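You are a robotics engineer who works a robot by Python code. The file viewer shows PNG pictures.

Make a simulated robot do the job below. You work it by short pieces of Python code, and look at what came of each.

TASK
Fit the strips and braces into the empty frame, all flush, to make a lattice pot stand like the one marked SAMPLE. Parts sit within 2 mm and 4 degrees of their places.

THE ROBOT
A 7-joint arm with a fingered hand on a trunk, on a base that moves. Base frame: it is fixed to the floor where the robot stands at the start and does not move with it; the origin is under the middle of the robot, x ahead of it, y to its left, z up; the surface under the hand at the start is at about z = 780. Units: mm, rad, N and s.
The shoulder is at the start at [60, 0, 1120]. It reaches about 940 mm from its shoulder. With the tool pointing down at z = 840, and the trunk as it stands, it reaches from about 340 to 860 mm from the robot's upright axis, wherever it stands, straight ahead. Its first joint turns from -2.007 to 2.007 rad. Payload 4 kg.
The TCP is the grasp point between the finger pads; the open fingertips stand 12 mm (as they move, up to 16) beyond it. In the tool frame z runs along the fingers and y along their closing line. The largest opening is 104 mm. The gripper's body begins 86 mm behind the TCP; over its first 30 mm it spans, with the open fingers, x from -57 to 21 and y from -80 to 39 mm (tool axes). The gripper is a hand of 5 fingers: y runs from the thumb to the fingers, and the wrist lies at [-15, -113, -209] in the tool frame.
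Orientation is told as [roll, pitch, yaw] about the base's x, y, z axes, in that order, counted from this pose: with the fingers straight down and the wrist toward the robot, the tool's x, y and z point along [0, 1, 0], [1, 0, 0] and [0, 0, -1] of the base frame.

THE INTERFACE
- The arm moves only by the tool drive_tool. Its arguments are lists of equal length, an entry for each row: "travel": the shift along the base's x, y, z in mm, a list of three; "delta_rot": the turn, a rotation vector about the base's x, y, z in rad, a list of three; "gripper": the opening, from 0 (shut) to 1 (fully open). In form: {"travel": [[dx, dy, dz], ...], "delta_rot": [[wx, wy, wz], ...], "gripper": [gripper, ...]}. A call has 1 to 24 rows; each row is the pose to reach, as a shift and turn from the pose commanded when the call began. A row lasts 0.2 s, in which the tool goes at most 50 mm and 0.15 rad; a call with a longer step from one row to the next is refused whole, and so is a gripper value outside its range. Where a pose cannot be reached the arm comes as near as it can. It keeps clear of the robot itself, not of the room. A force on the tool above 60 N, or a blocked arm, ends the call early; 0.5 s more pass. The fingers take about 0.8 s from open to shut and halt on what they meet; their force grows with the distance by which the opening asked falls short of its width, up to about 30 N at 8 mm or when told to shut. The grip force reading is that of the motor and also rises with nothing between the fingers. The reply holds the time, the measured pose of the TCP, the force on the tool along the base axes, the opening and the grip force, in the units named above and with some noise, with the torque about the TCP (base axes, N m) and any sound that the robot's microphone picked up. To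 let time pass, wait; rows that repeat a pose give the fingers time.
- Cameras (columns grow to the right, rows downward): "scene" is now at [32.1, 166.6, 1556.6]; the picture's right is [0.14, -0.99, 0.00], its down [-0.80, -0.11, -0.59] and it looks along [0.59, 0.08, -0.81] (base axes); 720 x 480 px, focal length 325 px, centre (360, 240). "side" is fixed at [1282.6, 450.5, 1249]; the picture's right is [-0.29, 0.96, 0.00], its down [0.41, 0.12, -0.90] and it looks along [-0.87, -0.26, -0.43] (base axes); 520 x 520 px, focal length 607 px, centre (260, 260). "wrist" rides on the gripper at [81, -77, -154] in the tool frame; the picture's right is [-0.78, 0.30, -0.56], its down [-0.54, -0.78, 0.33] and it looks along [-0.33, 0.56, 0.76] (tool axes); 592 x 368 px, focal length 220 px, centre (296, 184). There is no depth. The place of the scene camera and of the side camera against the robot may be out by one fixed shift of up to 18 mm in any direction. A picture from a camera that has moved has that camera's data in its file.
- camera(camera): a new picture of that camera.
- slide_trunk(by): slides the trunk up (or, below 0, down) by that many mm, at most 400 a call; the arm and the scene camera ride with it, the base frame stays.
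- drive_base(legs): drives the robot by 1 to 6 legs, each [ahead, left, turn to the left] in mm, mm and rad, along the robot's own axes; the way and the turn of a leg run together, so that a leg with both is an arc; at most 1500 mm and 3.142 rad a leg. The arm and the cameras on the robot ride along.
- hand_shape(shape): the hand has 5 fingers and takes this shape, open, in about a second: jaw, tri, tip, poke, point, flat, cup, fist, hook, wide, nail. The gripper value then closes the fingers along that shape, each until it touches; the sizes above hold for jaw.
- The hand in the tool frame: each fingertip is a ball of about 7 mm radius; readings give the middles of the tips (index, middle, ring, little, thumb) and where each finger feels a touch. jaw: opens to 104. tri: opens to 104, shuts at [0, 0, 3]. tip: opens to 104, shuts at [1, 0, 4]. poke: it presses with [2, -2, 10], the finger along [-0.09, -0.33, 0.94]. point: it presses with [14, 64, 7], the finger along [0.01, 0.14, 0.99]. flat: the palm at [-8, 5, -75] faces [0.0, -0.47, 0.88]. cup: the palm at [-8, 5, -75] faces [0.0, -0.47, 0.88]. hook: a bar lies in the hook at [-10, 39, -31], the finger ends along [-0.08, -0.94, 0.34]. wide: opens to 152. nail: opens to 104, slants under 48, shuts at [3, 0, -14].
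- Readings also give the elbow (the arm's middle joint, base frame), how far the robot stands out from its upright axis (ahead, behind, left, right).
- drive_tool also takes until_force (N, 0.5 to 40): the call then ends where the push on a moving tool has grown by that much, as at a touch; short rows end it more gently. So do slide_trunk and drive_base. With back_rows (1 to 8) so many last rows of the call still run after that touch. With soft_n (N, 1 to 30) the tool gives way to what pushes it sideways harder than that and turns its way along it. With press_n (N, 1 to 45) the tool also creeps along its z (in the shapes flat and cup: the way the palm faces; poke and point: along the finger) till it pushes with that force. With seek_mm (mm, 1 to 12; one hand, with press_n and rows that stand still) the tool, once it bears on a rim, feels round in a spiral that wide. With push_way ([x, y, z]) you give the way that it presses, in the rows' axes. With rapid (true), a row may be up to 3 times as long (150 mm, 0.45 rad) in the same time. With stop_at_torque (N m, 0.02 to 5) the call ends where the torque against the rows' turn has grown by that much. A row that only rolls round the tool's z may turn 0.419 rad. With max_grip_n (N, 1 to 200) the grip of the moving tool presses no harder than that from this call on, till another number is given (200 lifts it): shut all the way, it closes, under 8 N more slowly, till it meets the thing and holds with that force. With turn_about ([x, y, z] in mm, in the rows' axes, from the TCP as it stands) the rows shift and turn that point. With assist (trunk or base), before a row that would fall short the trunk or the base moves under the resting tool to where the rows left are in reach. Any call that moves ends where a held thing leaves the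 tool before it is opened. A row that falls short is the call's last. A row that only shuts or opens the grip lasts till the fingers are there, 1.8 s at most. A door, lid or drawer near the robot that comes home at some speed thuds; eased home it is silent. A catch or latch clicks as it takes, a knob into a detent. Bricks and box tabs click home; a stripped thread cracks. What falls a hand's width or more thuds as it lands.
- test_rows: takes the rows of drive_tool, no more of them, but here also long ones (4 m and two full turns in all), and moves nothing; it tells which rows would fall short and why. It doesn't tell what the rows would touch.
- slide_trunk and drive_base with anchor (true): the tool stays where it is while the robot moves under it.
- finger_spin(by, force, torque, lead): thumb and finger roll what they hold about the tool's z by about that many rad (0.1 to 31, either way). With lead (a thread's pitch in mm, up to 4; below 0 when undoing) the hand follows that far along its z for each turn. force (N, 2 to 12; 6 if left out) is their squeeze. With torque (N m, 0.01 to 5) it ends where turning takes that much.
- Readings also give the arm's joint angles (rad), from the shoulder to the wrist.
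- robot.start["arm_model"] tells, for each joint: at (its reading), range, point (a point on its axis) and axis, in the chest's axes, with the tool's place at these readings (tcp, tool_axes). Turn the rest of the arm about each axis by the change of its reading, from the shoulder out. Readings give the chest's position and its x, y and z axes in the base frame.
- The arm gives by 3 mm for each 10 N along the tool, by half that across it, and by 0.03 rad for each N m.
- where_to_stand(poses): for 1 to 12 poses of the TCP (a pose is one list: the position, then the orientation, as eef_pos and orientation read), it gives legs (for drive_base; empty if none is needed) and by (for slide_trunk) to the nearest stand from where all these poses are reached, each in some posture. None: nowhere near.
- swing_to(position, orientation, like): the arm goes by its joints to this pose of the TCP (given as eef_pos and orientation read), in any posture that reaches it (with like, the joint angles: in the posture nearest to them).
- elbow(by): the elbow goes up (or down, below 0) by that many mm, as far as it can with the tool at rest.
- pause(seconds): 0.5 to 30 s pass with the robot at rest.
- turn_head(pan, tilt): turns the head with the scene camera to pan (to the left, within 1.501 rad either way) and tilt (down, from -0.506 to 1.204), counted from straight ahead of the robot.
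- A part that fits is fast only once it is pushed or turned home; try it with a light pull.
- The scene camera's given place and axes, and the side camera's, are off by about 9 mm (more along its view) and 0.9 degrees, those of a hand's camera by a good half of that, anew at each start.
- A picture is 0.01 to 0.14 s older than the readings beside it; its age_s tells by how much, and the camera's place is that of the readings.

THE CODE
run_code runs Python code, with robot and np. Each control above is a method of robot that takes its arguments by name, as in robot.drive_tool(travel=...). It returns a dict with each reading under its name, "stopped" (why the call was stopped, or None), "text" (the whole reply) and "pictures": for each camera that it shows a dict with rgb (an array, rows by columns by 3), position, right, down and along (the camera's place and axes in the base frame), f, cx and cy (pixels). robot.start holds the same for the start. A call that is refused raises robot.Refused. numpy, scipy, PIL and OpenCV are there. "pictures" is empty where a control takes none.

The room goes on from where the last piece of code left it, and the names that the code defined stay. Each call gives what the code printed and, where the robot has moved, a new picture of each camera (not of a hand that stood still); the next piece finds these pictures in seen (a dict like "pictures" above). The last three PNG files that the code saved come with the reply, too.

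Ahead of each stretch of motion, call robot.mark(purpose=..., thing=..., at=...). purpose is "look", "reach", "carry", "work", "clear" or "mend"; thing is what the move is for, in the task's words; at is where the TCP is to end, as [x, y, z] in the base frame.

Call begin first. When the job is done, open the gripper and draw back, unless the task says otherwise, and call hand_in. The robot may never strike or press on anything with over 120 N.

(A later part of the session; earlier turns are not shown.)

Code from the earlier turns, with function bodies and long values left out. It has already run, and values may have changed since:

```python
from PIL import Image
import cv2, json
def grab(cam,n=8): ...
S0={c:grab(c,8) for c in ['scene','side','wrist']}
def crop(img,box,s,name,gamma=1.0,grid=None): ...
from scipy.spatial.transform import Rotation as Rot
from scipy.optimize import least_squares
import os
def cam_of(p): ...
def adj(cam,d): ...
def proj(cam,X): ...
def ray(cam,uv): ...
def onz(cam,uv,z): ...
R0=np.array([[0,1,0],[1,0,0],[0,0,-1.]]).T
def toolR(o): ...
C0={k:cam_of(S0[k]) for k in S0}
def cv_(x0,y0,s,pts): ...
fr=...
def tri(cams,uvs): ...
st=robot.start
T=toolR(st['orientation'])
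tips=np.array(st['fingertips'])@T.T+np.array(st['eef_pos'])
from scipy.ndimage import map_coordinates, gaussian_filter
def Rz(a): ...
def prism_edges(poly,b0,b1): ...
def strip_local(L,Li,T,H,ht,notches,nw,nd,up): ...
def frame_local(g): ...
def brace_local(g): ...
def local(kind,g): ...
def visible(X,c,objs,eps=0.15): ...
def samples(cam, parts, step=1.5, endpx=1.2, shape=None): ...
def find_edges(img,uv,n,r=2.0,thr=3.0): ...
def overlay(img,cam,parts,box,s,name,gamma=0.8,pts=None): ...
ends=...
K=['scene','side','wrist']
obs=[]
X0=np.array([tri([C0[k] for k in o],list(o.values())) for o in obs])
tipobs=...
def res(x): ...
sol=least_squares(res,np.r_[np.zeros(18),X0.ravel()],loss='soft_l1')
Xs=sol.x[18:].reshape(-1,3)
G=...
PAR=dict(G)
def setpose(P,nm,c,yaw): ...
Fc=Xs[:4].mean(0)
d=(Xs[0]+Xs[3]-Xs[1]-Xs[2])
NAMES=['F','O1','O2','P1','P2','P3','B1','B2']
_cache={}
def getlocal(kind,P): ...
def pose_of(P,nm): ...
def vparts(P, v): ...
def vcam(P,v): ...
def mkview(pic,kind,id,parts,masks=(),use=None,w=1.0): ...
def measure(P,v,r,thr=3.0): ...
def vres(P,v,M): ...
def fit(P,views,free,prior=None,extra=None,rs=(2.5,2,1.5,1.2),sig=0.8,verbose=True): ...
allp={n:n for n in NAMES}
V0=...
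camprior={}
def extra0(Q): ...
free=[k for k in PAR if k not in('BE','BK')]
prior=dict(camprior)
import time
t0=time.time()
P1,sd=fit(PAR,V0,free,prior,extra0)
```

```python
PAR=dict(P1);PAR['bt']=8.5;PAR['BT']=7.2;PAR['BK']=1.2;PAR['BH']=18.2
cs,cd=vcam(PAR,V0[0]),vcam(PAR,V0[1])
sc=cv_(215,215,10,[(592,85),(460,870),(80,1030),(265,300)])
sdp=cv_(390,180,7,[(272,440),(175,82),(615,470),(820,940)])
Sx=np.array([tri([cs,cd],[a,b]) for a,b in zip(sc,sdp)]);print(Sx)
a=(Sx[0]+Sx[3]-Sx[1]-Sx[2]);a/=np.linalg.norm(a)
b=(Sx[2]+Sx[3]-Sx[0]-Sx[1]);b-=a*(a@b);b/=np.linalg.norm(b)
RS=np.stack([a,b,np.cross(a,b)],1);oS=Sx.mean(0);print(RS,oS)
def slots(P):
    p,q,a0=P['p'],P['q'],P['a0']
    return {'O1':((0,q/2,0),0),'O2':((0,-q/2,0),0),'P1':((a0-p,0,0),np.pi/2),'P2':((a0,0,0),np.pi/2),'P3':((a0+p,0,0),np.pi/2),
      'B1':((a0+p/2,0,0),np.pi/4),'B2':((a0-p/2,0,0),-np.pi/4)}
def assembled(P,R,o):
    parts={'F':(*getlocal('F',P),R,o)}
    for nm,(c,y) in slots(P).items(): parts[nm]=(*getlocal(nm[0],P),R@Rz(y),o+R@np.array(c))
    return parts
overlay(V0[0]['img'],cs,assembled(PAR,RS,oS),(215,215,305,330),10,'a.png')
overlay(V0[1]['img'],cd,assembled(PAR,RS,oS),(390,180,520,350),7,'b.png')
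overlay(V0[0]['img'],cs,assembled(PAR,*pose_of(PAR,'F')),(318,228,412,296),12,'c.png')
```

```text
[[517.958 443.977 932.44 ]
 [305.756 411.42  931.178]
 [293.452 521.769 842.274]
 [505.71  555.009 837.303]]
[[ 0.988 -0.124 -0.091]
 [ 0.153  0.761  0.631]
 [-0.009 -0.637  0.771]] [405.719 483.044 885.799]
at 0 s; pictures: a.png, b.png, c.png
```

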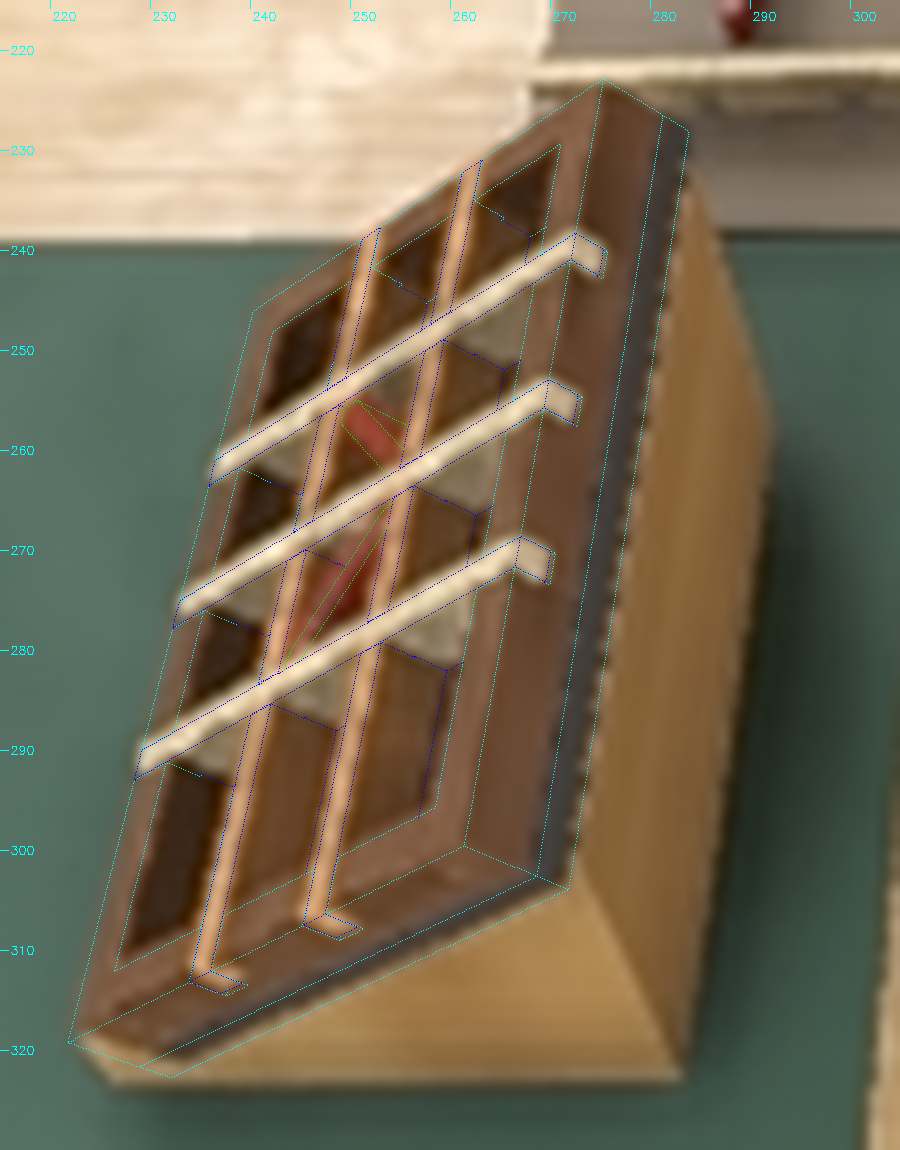

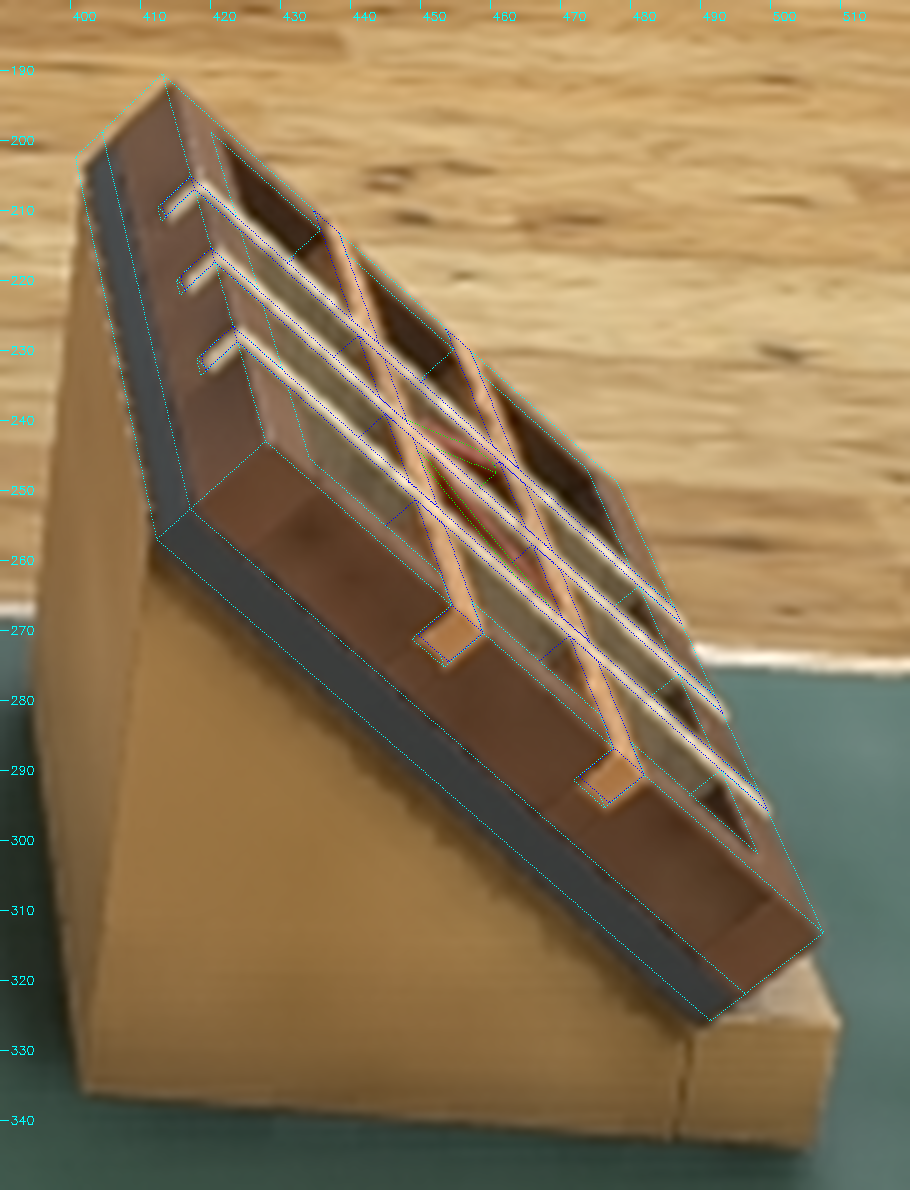

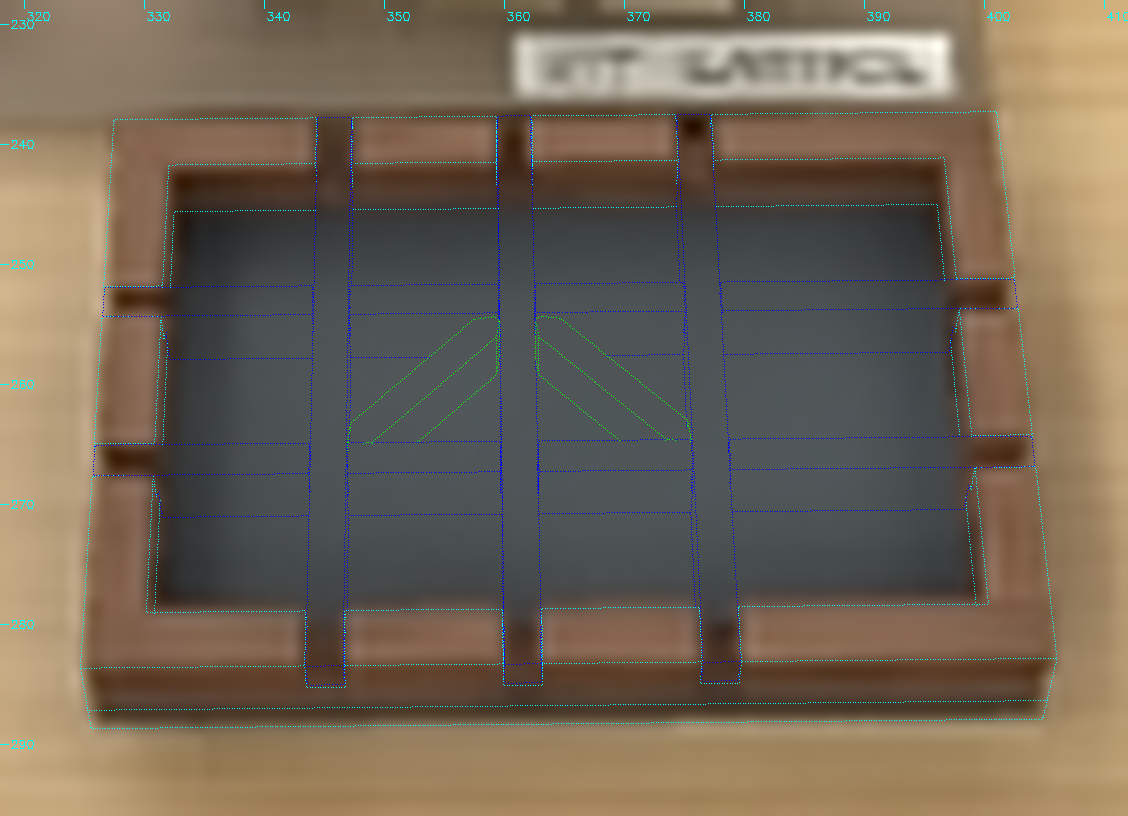

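```python
for uv in [(113,341),(200,341),(300,340),(400,339),(491,338),(181,186),(458,183)]: print(uv,onz(cs,uv,785))
AM=robot.start['arm_model']
def fk(q,chest=np.array([1.3,-.3,1120.8]),hd=0.0,pts=False):
    R=np.eye(3);t=np.zeros(3);out=[]
    for i in range(7):
        ax=np.array(AM['axis'][i]);ax=ax/np.linalg.norm(ax);p=np.array(AM['point'][i])
        out.append(Rz(hd)@(R@p+t)+chest)
        Ri=Rot.from_rotvec(ax*(q[i]-AM['at'][i])).as_matrix()
        t=t+R@(p-Ri@p);R=R@Ri
    pos=Rz(hd)@(R@np.array(AM['tcp'])+t)+chest;Rt=Rz(hd)@R@np.array(AM['tool_axes']).T
    return (pos,Rt,out) if pts else (pos,Rt)
RG=np.array(AM['range'])
def ik(pos,Rt,q0,chest,hd=0):
    def f(q):
        p,R=fk(q,chest,hd);return np.r_[(p-pos)/1.,Rot.from_matrix(R@Rt.T).as_rotvec()*200,(q-q0)*0.3]
    s=least_squares(f,np.clip(q0,RG[:,0]+.02,RG[:,1]-.02),bounds=(RG[:,0]+.01,RG[:,1]-.01));return s.x,np.linalg.norm(s.fun[:6])
poses=[[734,328,805,0,0,np.radians(-9.8)],[791,384,805,0,0,np.radians(8.2)],[542,217,808,0,0,np.radians(-171.7)],[499,211,808,0,0,np.radians(-171.7)],
 [648,247,805,0,0,.08],[628,448,805,0,0,.17],[519,224,808,0,0,np.radians(98.3)],[669,468,805,0,0,np.radians(88)],[742,486,805,0,0,np.radians(-17.5)]]
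print(robot.where_to_stand(poses=poses)['text'])
for ch in [(1,0,1120),(0,150,1120),(-10,230,1120),(-20,300,1120)]:
    print(ch)
    for sgn in (1,-1):
        q=np.array(AM['at']);ch=np.array(ch,float)
        for s in np.linspace(0,1,5):
            q,e=ik((1-s)*np.array([481,61,1070])+s*np.array([791,384,805]),toolR([0,0,.14*s]),q,ch)
        print(' pick',q,round(e,1))
        for s in np.linspace(0,1,13):
            q,e=ik((1-s)*np.array([791,384,850])+s*np.array([499,211,808]),toolR([0,0,.14+sgn*np.pi*s]),q,ch)
        print(' place',sgn,q,round(e,1),fk(q,ch,0,True)[2][3])
```

```text
(113, 341) [222.493 790.242 785.   ]
(200, 341) [250.635 581.683 785.   ]
(300, 340) [285.383 342.536 785.   ]
(400, 339) [320.266 102.464 785.   ]
(491, 338) [ 352.355 -116.832  785.   ]
(181, 186) [751.607 874.482 785.   ]
(458, 183) [892.967 -62.181 785.   ]
legs: [[0.0, 300.0, 0.0]]
by: -100.0
(1, 0, 1120)
 pick [-0.526  1.71  -0.396  0.045  0.083  0.748  0.528] 16.4
 place 1 [-0.134  1.308  0.588  1.031 -0.351  1.54  -2.649] 0.0 [ 394.945   44.418 1211.428]
 pick [-0.526  1.71  -0.396  0.045  0.083  0.748  0.528] 16.4
 place -1 [-0.812  1.41  -0.882  1.031  0.925  1.737  2.992] 0.0 [ 297.762  249.748 1176.713]
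(0, 150, 1120)
 pick [-0.522  1.476 -0.674  0.655  0.798  0.517 -0.083] 0.0
 place 1 [-0.024  1.144  0.24   1.252 -0.185  1.419 -2.992] 0.0 [ 377.445  156.82  1265.436]
 pick [-0.522  1.476 -0.674  0.655  0.798  0.517 -0.083] 0.0
 place -1 [-0.75   1.521 -1.18   1.252  1.038  1.763  2.572] 0.0 [ 314.834  387.39  1138.071]
(-10, 230, 1120)
 pick [-0.408  1.431 -0.617  0.742  0.929  0.486 -0.356] 0.0
 place 1 [ 0.232  1.185  0.438  1.24  -0.439  1.472 -2.992] 0.0 [ 364.646  154.663 1252.043]
 pick [-0.408  1.431 -0.617  0.742  0.929  0.486 -0.356] 0.0
 place -1 [-0.617  1.567 -1.248  1.24   1.029  1.755  2.424] 0.0 [ 334.553  431.621 1122.003]
(-20, 300, 1120)
 pick [-0.271  1.414 -0.531  0.741  0.938  0.489 -0.515] 0.0
 place 1 [ 0.458  1.278  0.669  1.177 -0.709  1.586 -2.992] 0.0 [ 339.637  150.894 1221.202]
 pick [-0.271  1.414 -0.531  0.741  0.938  0.489 -0.515] 0.0
 place -1 [-0.468  1.584 -1.266  1.177  0.993  1.734  2.336] 0.0 [ 351.482  456.898 1115.975]
at 0 s; pictures: scene, wrist, side
```

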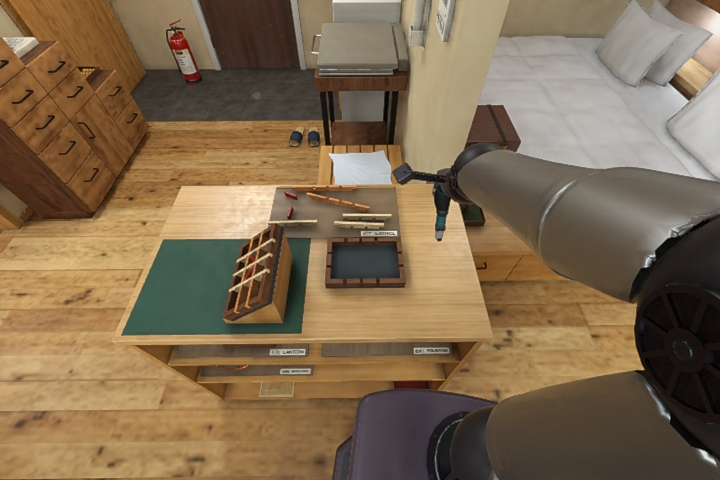

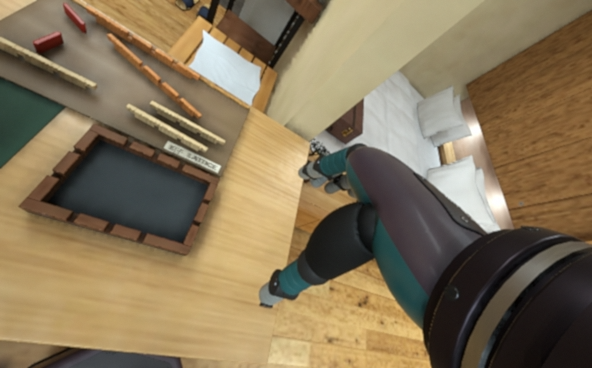

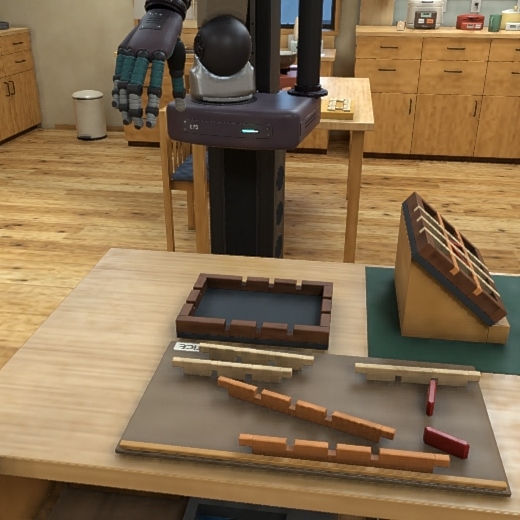

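```python
robot.mark(purpose="reach",thing="first orange strip",at=[736,339,850])
r=robot.drive_base(legs=[[-28,200,0]]);print(r['text'])
r=robot.hand_shape(shape='tri');print(r['text'])
S1={c:grab(c,6) for c in ['scene','side','wrist']}
for c in S1: print(c,{k:v for k,v in S1[c].items() if k not in('rgb','reading')})
print(S1['wrist']['reading'].keys())
```

```text
time_s: 2.0
eef_pos: [452.4, 259.5, 1071.1]
orientation: [-0.002, 0.002, 0.0]
wrist_force: [-0.3, 0.0, -1.2]
ft_torque: [0.0, -0.01, -0.05]
gripper_width: 103.7
grip_force: 0.0
shape: jaw
fingertips: [[6.4, 58.2, 2.2], [-11.3, 59.1, 4.2], [-27.5, 59.1, 0.2], [-43.8, 56.7, -19.1], [0.1, -59.2, 1.4]]
joint angles: [-0.799, 0.054, -0.675, 2.098, -0.136, 0.365, 0.248]
elbow: [45.1, 213.8, 1468.0]
trunk travel left (down, up): [-700.0, 290.0]
robot x, y, heading: [-27.8, 203.4, 0.001]
stands out: [557.0, 276.0, 276.0, 276.0]
chest position: [-27.6, 200.9, 1119.9]
chest axes: [[1.0, 0.0001, -0.0008], [-0.0001, 1.0, -0.001], [0.0008, 0.001, 1.0]]
head pan, tilt: [0.136, 0.937]
time_s: 2.9
eef_pos: [452.3, 259.3, 1071.2]
orientation: [-0.002, 0.002, 0.0]
wrist_force: [0.1, 0.5, 1.0]
ft_torque: [-0.01, 0.02, -0.02]
gripper_width: 102.0
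grip_force: 0.0
shape: tri
fingertips: [[8.6, 58.0, 2.9], [-8.1, 59.6, 3.3], [-25.0, -8.0, -53.1], [-36.6, -9.1, -56.5], [0.1, -59.2, 1.4]]
joint angles: [-0.799, 0.054, -0.675, 2.098, -0.136, 0.365, 0.248]
elbow: [43.2, 215.8, 1470.6]
trunk travel left (down, up): [-700.0, 290.0]
robot x, y, heading: [-27.9, 203.7, 0.001]
stands out: [557.0, 276.0, 276.0, 276.0]
chest position: [-27.7, 201.0, 1119.9]
chest axes: [[1.0, 0.0001, -0.0008], [-0.0001, 1.0, -0.0008], [0.0008, 0.0008, 1.0]]
head pan, tilt: [0.136, 0.937]
scene {'position': array([   4.4,  366.5, 1556.6]), 'right': array([ 0.136, -0.991,  0.001]), 'down': array([-0.798, -0.11 , -0.592]), 'along': array([ 0.586,  0.08 , -0.806]), 'f': 324.6, 'cx': 360.0, 'cy': 240.0, 'age_s': 0.088}
side {'position': array([1282.6,  450.5, 1249. ]), 'right': array([-0.287,  0.958,  0.   ]), 'down': array([ 0.411,  0.123, -0.903]), 'along': array([-0.865, -0.26 , -0.429]), 'f': 607.2, 'cx': 260.0, 'cy': 260.0, 'age_s': 0.087}
wrist {'position': array([ 375.2,  341.8, 1225.2]), 'right': array([ 0.298, -0.776,  0.556]), 'down': array([-0.777, -0.536, -0.331]), 'along': array([ 0.555, -0.334, -0.762]), 'f': 220.2, 'cx': 296.0, 'cy': 184.0, 'age_s': 0.119}
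dict_keys(['stopped', 'text', 'taken'])
at 3 s; pictures: scene, wrist, side
```

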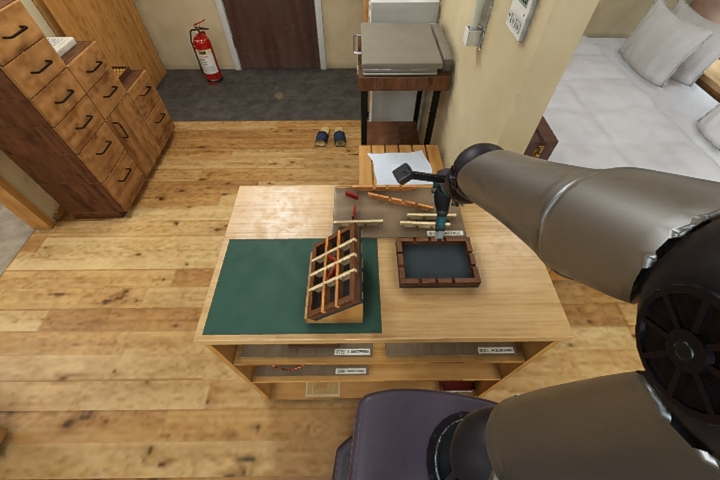

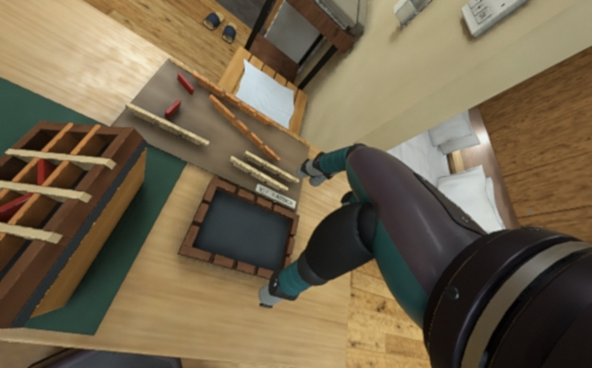

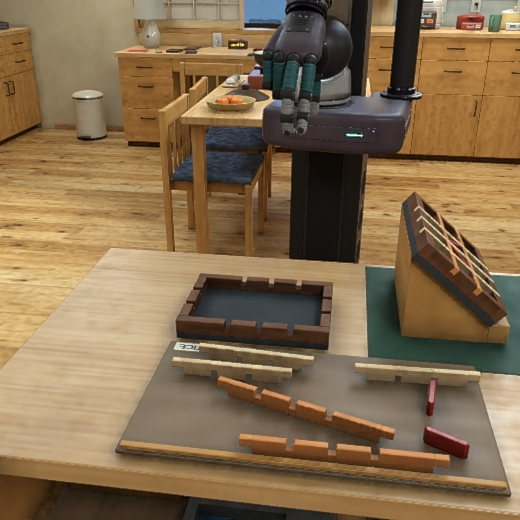

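```python
LOG=[]  # (eef_pos, orientation, wrist cam)
LOG.append((np.array(st['eef_pos']),np.array(st['orientation']),cam_of(S0['wrist'])))
LOG.append((np.array(r['eef_pos']),np.array(r['orientation']),cam_of(S1['wrist'])))
def handeye():
    Rs=[toolR(o).T@c['R'] for p,o,c in LOG];Rm=Rot.from_matrix(Rs).mean().as_matrix()
    ts=np.array([(c['R']@Rm.T).T@(c['c']-p) for p,o,c in LOG])
    return Rm,ts
print(handeye())
V1=[mkview(S1['scene'],'scene','s1',allp,masks=[[(390,160),(470,140),(470,205),(450,215),(448,243),(432,243),(430,195),(390,190)],[(335,222),(362,222),(365,260),(335,260)]]),
    mkview(S1['wrist'],'wrist','w1',allp,masks=[[(268,272),(300,245),(320,280),(275,310),(255,300)]])]
for v in V1[1:]:
    for j in range(6): PAR[f"{v['id']}.{j}"]=0.0;camprior[f"{v['id']}.{j}"]=(0,0.3 if j<3 else 0.001)
free=[k for k in PAR if k not in('BE','BK','BT','bt')]
prior=dict(camprior);prior.update({k:(PAR[k],3) for k in G})
P2,sd=fit(PAR,V0+V1,free,prior,extra0)
def show(P,keys=NAMES,g=True):
    if g: print({k:round(float(P[k]),2) for k in G})
    for n in keys: print(n,[round(float(P[n+'.'+a]),2) for a in 'xyz'],round(float(np.degrees(P[n+'.yaw'])),2),[round(float(np.degrees(P.get(n+'.'+a,0))),2) for a in('rx','ry')])
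    if g:
        for k in K: print(k,np.array([P[f'{k}.{j}'] for j in range(6)]))
show(P2)
overlay(V1[1]['img'],vcam(P2,V1[1]),vparts(P2,V1[1]),(110,60,330,300),5,'a.png')
crop(S1['wrist']['rgb'],(0,110,160,330),5,'b.png',0.8,10)
PAR=P2
cd=vcam(PAR,V0[1])
zt=PAR['O1.z']-PAR['SH']
print('lip',[onz(cd,uv,zt+5) for uv in [(160,443.5),(340,465.5),(506,481.5)]])
```

```text
(array([[-0.777, -0.534, -0.332],
       [ 0.297, -0.777,  0.556],
       [-0.555,  0.333,  0.762]]), array([[  80.66 ,  -79.645, -155.196],
       [  82.176,  -77.218, -154.114]]))
n 7781 mad 0.186 prior chi2 23.8
{'L': 215.18, 'W': 151.64, 't': 13.87, 'H': 19.95, 'nw': 8.64, 'nd': 9.81, 'bt': 8.5, 'a0': 10.08, 'p': 43.8, 'b0': -0.04, 'q': 43.88, 'OL': 214.62, 'OLi': 186.13, 'PL': 151.64, 'PLi': 122.95, 'T': 8.28, 'SH': 18.7, 'ht': 8.68, 'snw': 8.79, 'snd': 9.55, 'pb0': 0.16, 'BL': 48.32, 'BT': 7.2, 'BH': 19.44, 'BC': 3.81, 'BE': 0.7, 'BK': 1.2}
F [521.4, 215.44, 809.34] 98.11 [0.0, 0.0]
O1 [736.81, 329.5, 807.09] -99.93 [0.0, 0.0]
O2 [794.4, 385.63, 807.1] -81.98 [0.0, 0.0]
P1 [650.61, 248.61, 807.1] 94.47 [0.0, 0.0]
P2 [687.37, 228.56, 807.08] 97.05 [0.0, 0.0]
P3 [631.16, 451.65, 807.09] 99.57 [0.0, 0.0]
B1 [671.45, 470.77, 807.76] -0.66 [0.0, 0.0]
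B2 [746.24, 488.89, 807.75] 71.97 [0.0, 0.0]
scene [  0.178  -1.063 -14.559   0.007   0.005   0.004]
side [-10.547   4.086   1.987   0.009   0.006  -0.001]
wrist [ 1.687 -2.014 -4.804  0.004  0.001  0.005]
lip [array([829.775, 196.353, 793.383]), array([806.74 , 386.18 , 793.383]), array([781.245, 547.495, 793.383])]
at 3 s; pictures: a.png, b.png
```

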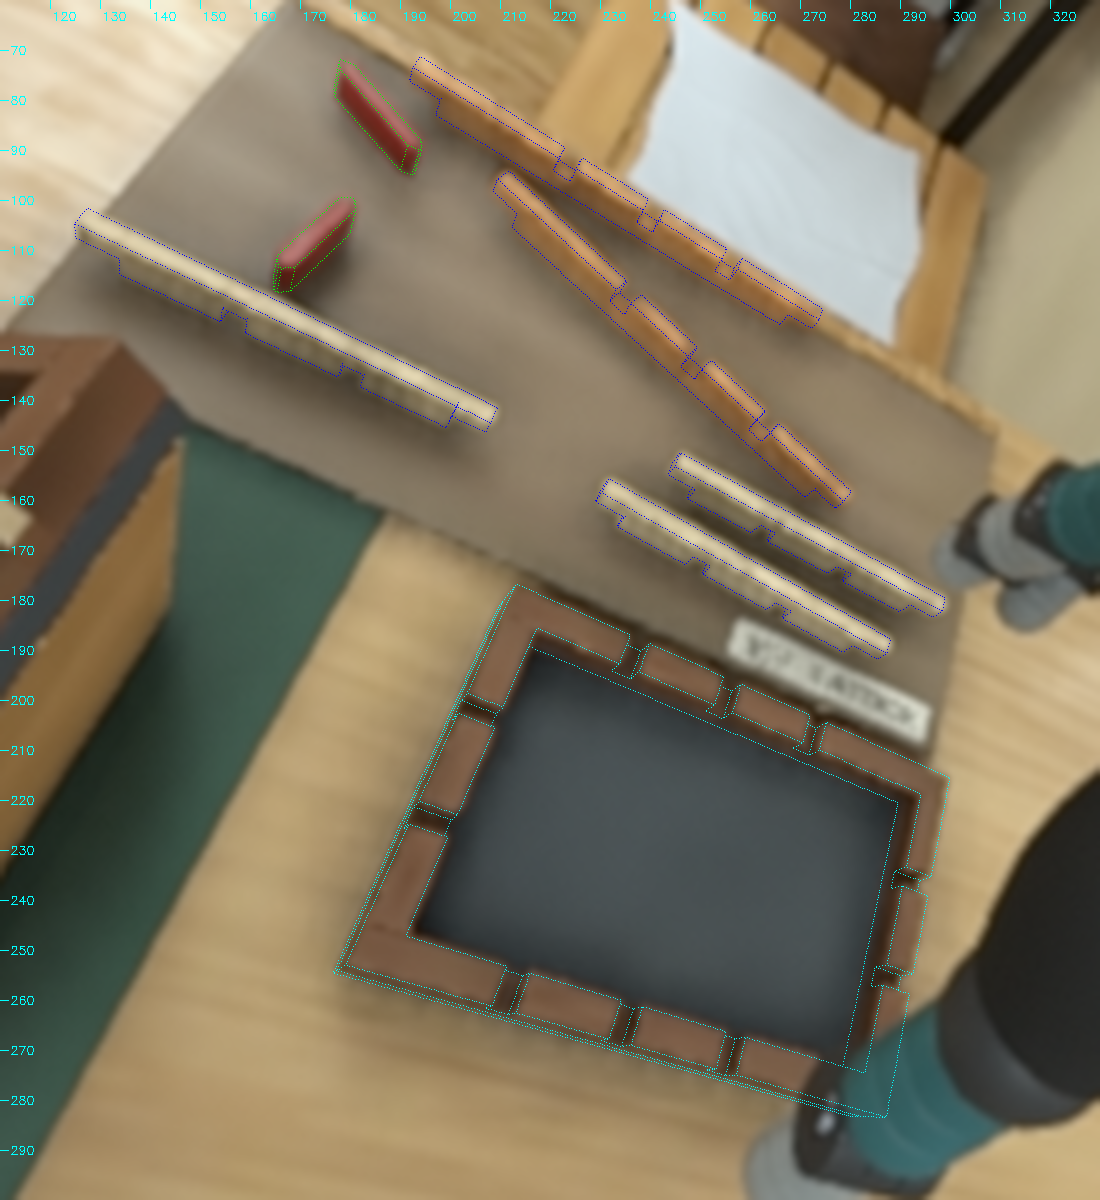

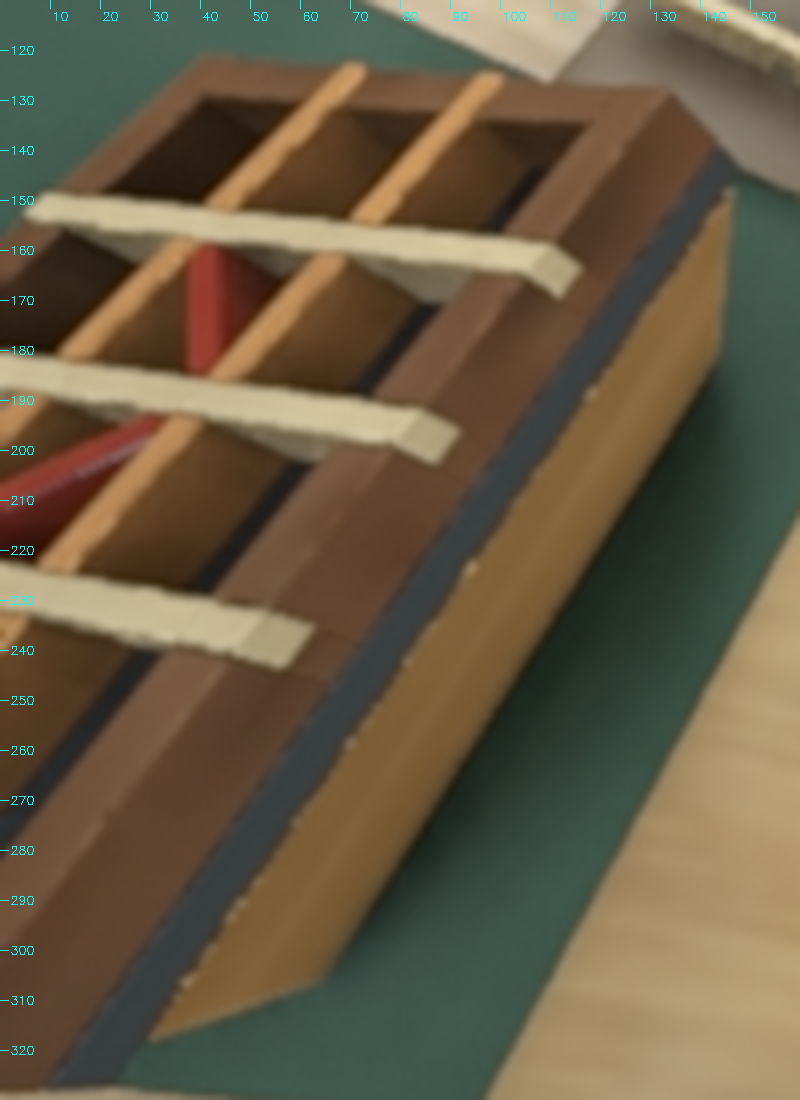

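```python
from scipy.interpolate import PchipInterpolator
CUR=dict(r=r,cam=cam_of(S1['wrist']))
RHE,_ts=handeye();THE=np.array([81.,-77.3,-154.3])
def tool_from_cam(cam):
    R=cam['R']@RHE.T;return cam['c']-R@THE,R
def now():
    p=robot.camera(camera='wrist')['pictures']['wrist'];return tool_from_cam(cam_of(p))
def yaw_of(R): return Rot.from_matrix(R@R0.T).as_euler('xyz')
def rows_through(p0,Rc,g0,way,vmax=42,wmax=0.14,nmin=3,ease=0.25):
    # way: list of (pos, rotvec from the start, gripper); smooth path, eased at both ends
    Q=np.array([np.r_[0,0,0,0,0,0,g0]]+[np.r_[np.array(p)-p0,w,g] for p,w,g in way],float)
    seg=np.maximum(np.maximum(np.linalg.norm(np.diff(Q[:,:3],axis=0),axis=1)/vmax,np.linalg.norm(np.diff(Q[:,3:6],axis=0),axis=1)/wmax),0.3)
    s=np.r_[0,np.cumsum(seg)]
    f=PchipInterpolator(s,Q) if len(Q)>2 else (lambda u:Q[0]+np.outer(u/s[-1],Q[1]-Q[0]))
    u=np.linspace(0,s[-1],600);D=f(u)
    ds=np.maximum(np.maximum(np.linalg.norm(np.diff(D[:,:3],axis=0),axis=1)/vmax,np.linalg.norm(np.diff(D[:,3:6],axis=0),axis=1)/wmax),1e-6)
    S=np.r_[0,np.cumsum(ds)]
    n=nmin
    while True:
        k=np.arange(n)+0.5;e=max(ease*n,1e-6);e=min(e,2.5)
        v=np.minimum(1,np.minimum(k/e,(n-k)/e))
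        if v.sum()>=S[-1]: break
        n+=1
    return f(np.interp(np.cumsum(v)/v.sum()*S[-1],S,u))
def args(rows): 
    rows=np.array(rows,float);return dict(travel=rows[:,:3].tolist(),delta_rot=rows[:,3:6].tolist(),gripper=np.clip(rows[:,6],0,1).tolist())
def rv(Rt,Rc): return Rot.from_matrix(Rt@Rc.T).as_rotvec()
def brief(r):
    print({k:r.get(k) for k in ['stopped','time_s','eef_pos','orientation','wrist_force','ft_torque','gripper_width','grip_force']})
    print([l for l in r['text'].split('\n') if not l.startswith(('time_s','eef_pos','orientation','wrist_force','ft_torque','gripper_width','grip_force','trunk','robot x','stands','chest','head','shape'))])
def drive(rows,**kw):
    r=robot.drive_tool(**args(rows),**kw);brief(r);CUR['r']=r;CUR['g']=float(np.array(rows)[-1][6])
    p=robot.camera(camera='wrist')['pictures']['wrist'];c=cam_of(p)
    LOG.append((np.array(r['eef_pos']),np.array(r['orientation']),c))
    t,R=tool_from_cam(c);print('tool',t,np.degrees(yaw_of(R)))
    return r
p0,Rc=now();print(p0,np.degrees(yaw_of(Rc)))
R1,o1=pose_of(PAR,'O1');gp=o1+R1@np.array([-12,0,0]);Rt=toolR([0,0,PAR['O1.yaw']+np.pi/2])
tgt=gp+[0,0,38];w=rv(Rt,Rc)
rows=rows_through(p0,Rc,1.0,[(p0+(tgt-p0)*[0.75,0.75,0.5],w*0.7,0.45),(tgt,w,0.28)])
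print(len(rows),tgt);tr=robot.test_rows(**args(rows));print(tr['text'])
```

```text
[ 452.381  260.475 1071.011] [-0.138  0.063  0.035]
12 [738.879 341.322 845.085]
every row is in reach
fingertips at the last pose, as now bent (base frame): [[797.0, 338.0, 843.0], [795.0, 320.0, 842.0], [727.0, 316.0, 899.0], [723.0, 305.0, 903.0], [681.0, 350.0, 844.0]]
at 3 s; pictures: scene, wrist, side
```

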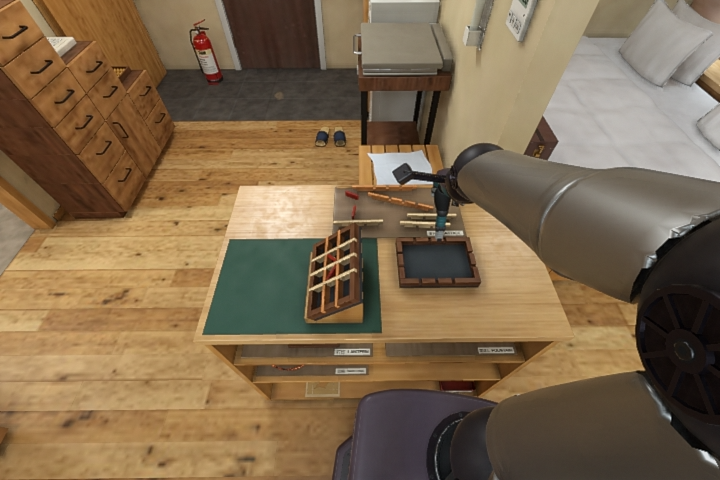

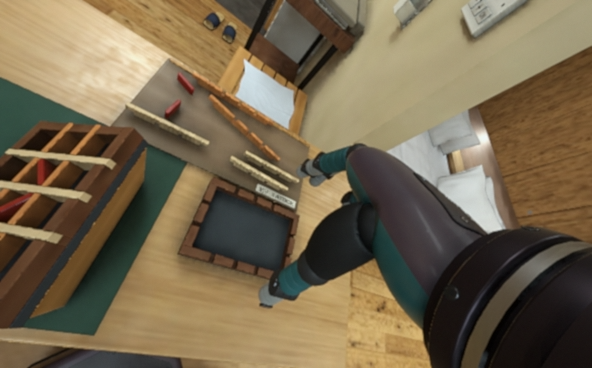

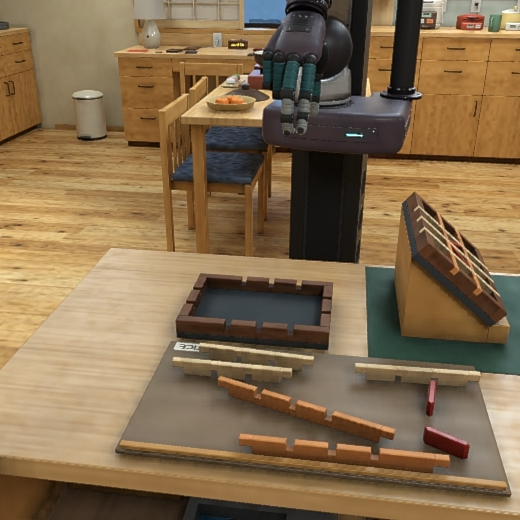

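```python
r=drive(rows)
S2={c:grab(c,6) for c in ['side','wrist']}
print(handeye())
def addview(pic,kind,id,parts,masks=(),use=None):
    v=mkview(pic,kind,id,parts,masks,use)
    if kind=='wrist':
        for j in range(6): PAR[f"{id}.{j}"]=0.0;camprior[f"{id}.{j}"]=(0,0.3 if j<3 else 0.001)
    return v
w2=addview(S2['wrist'],'wrist','w2',allp)
def tipsw(r,cam):
    t,R=tool_from_cam(cam);return np.array(r['fingertips'])@R.T+t
def tipmarks(P,v,r,wc=None):
    c=vcam(P,v);X=tipsw(r,wc or v['cam']);uv=proj(c,X);return [(u,7*c['f']/((x-c['c'])@c['R'][:,2])) for u,x in zip(uv,X)]
overlay(w2['img'],vcam(PAR,w2),vparts(PAR,w2),(0,0,592,368),2.6,'a.png',pts=tipmarks(PAR,w2,r))
```

```text
{'stopped': None, 'time_s': 6.6, 'eef_pos': [739.6, 338.2, 844.4], 'orientation': [-0.002, -0.002, -0.17], 'wrist_force': [0.1, 0.6, 0.5], 'ft_torque': [0.0, 0.02, 0.01], 'gripper_width': 27.9, 'grip_force': 0.1}
['fingertips: [[8.9, 21.7, 3.9], [-9.3, 20.9, 3.9], [-25.0, -7.1, -55.2], [-37.3, -7.6, -60.7], [0.0, -21.8, 2.9]]', 'joint angles: [-0.468, 1.218, -0.482, 1.021, 0.29, 0.38, 0.353]', 'elbow: [329.2, 350.7, 1238.6]', "joints allow a turn about the tool's z of: [1.047, -1.396]"]
tool [739.031 340.845 844.531] [-0.195 -0.114 -9.719]
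(array([[-0.777, -0.535, -0.332],
       [ 0.297, -0.777,  0.556],
       [-0.555,  0.333,  0.762]]), array([[  80.722,  -79.655, -155.159],
       [  82.238,  -77.228, -154.076],
       [  83.573,  -78.318, -154.402]]))
at 7 s; pictures: scene, wrist, side, a.png
```

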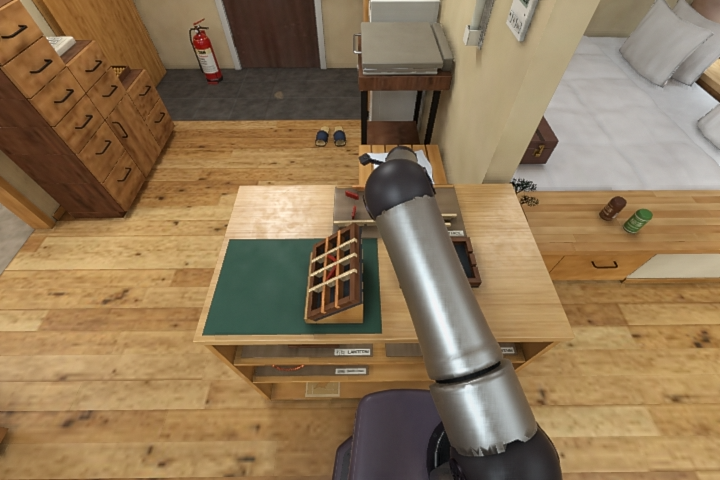

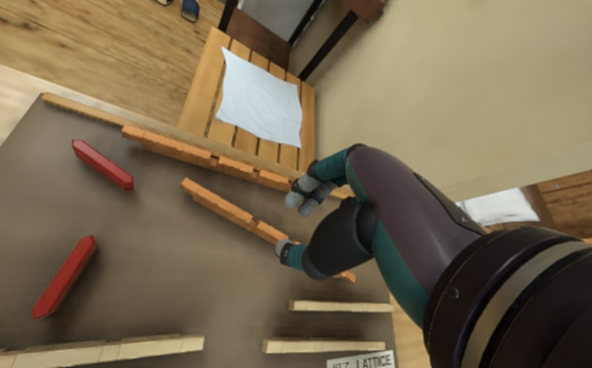

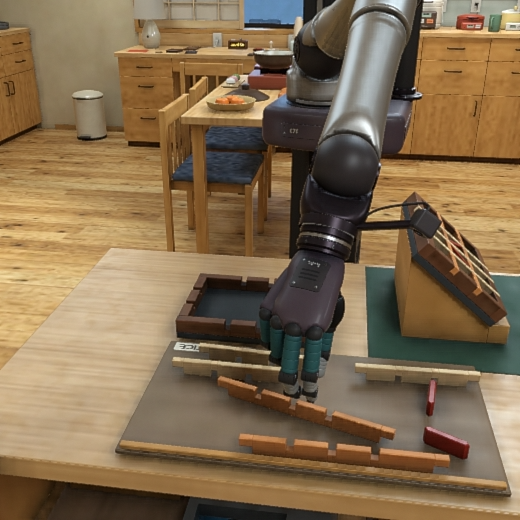

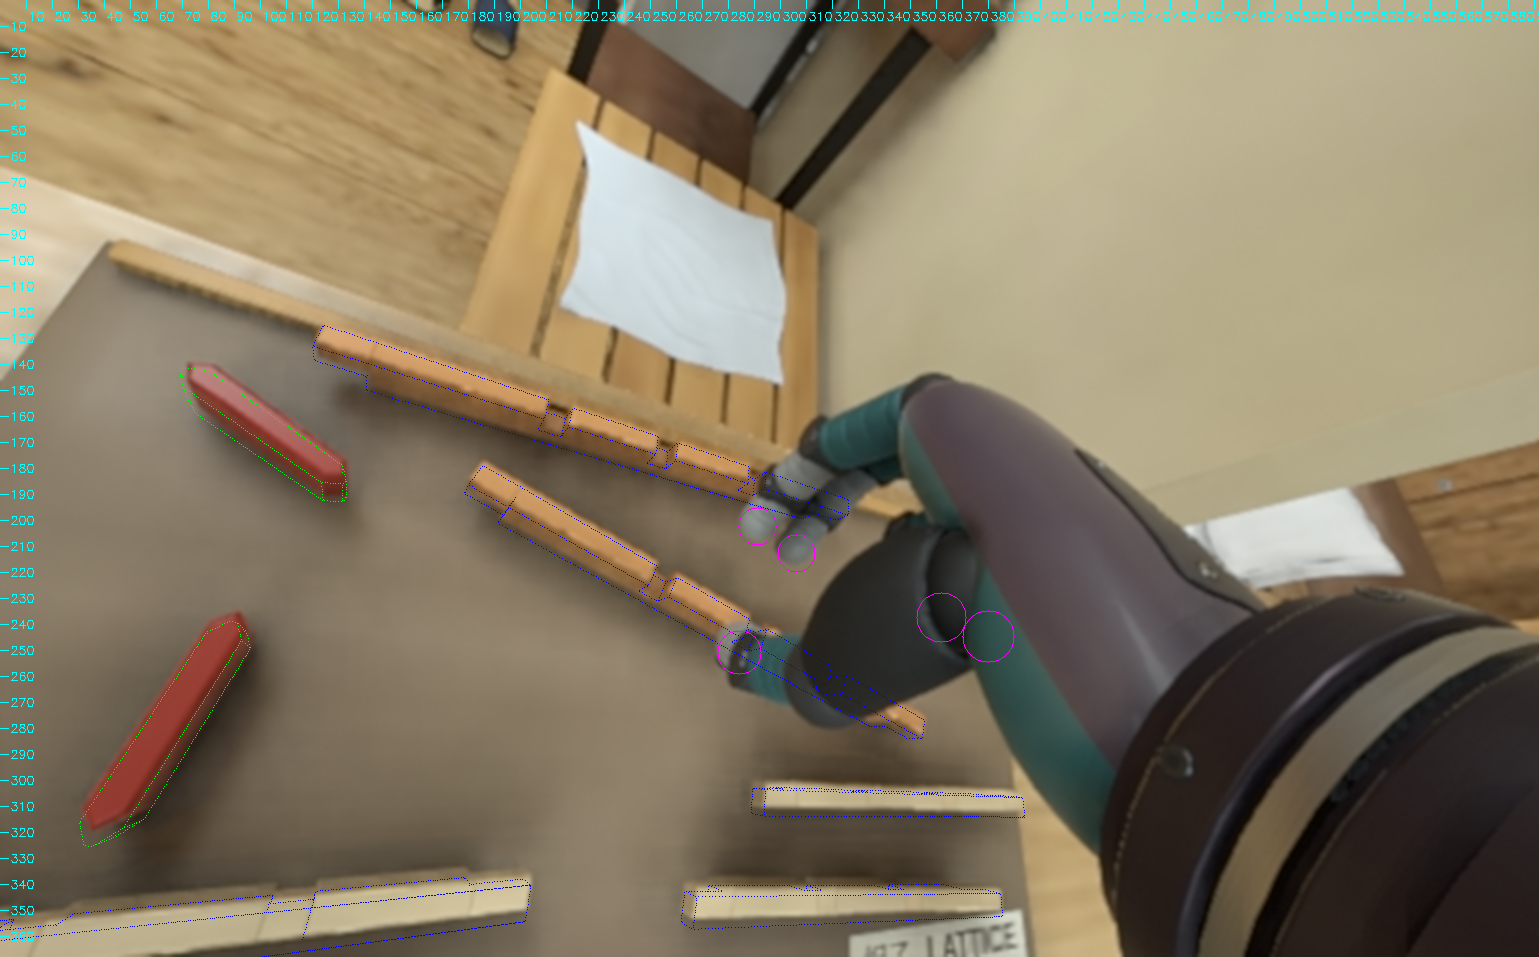

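```python
d2=addview(S2['side'],'side','d2',allp)
overlay(w2['img'],vcam(PAR,w2),{},(260,170,340,275),10,'a.png',pts=tipmarks(PAR,w2,r))
overlay(d2['img'],vcam(PAR,d2),{},(265,350,335,420),12,'b.png',pts=tipmarks(PAR,d2,r,w2['cam']))
crop(w2['img'],(20,120,200,330),5,'c.png',0.8,10)
print(tipmarks(PAR,w2,r)); print(tipmarks(PAR,d2,r,w2['cam']))
```

```text
[(array([291.396, 202.467]), np.float64(7.545749258214449)), (array([306.155, 212.786]), np.float64(7.345018033153147)), (array([362.273, 237.458]), np.float64(9.977952886177087)), (array([380.284, 244.835]), np.float64(10.002935673198614)), (array([284.524, 250.835]), np.float64(8.462051718534068))]
[(array([312.316, 394.694]), np.float64(6.5406777132703695)), (array([296.933, 389.59 ]), np.float64(6.462339263489268)), (array([295.497, 327.202]), np.float64(6.420870710427482)), (array([285.495, 320.023]), np.float64(6.3920982724514355)), (array([319.247, 370.483]), np.float64(6.173868841504519))]
at 7 s; pictures: a.png, b.png, c.png
```

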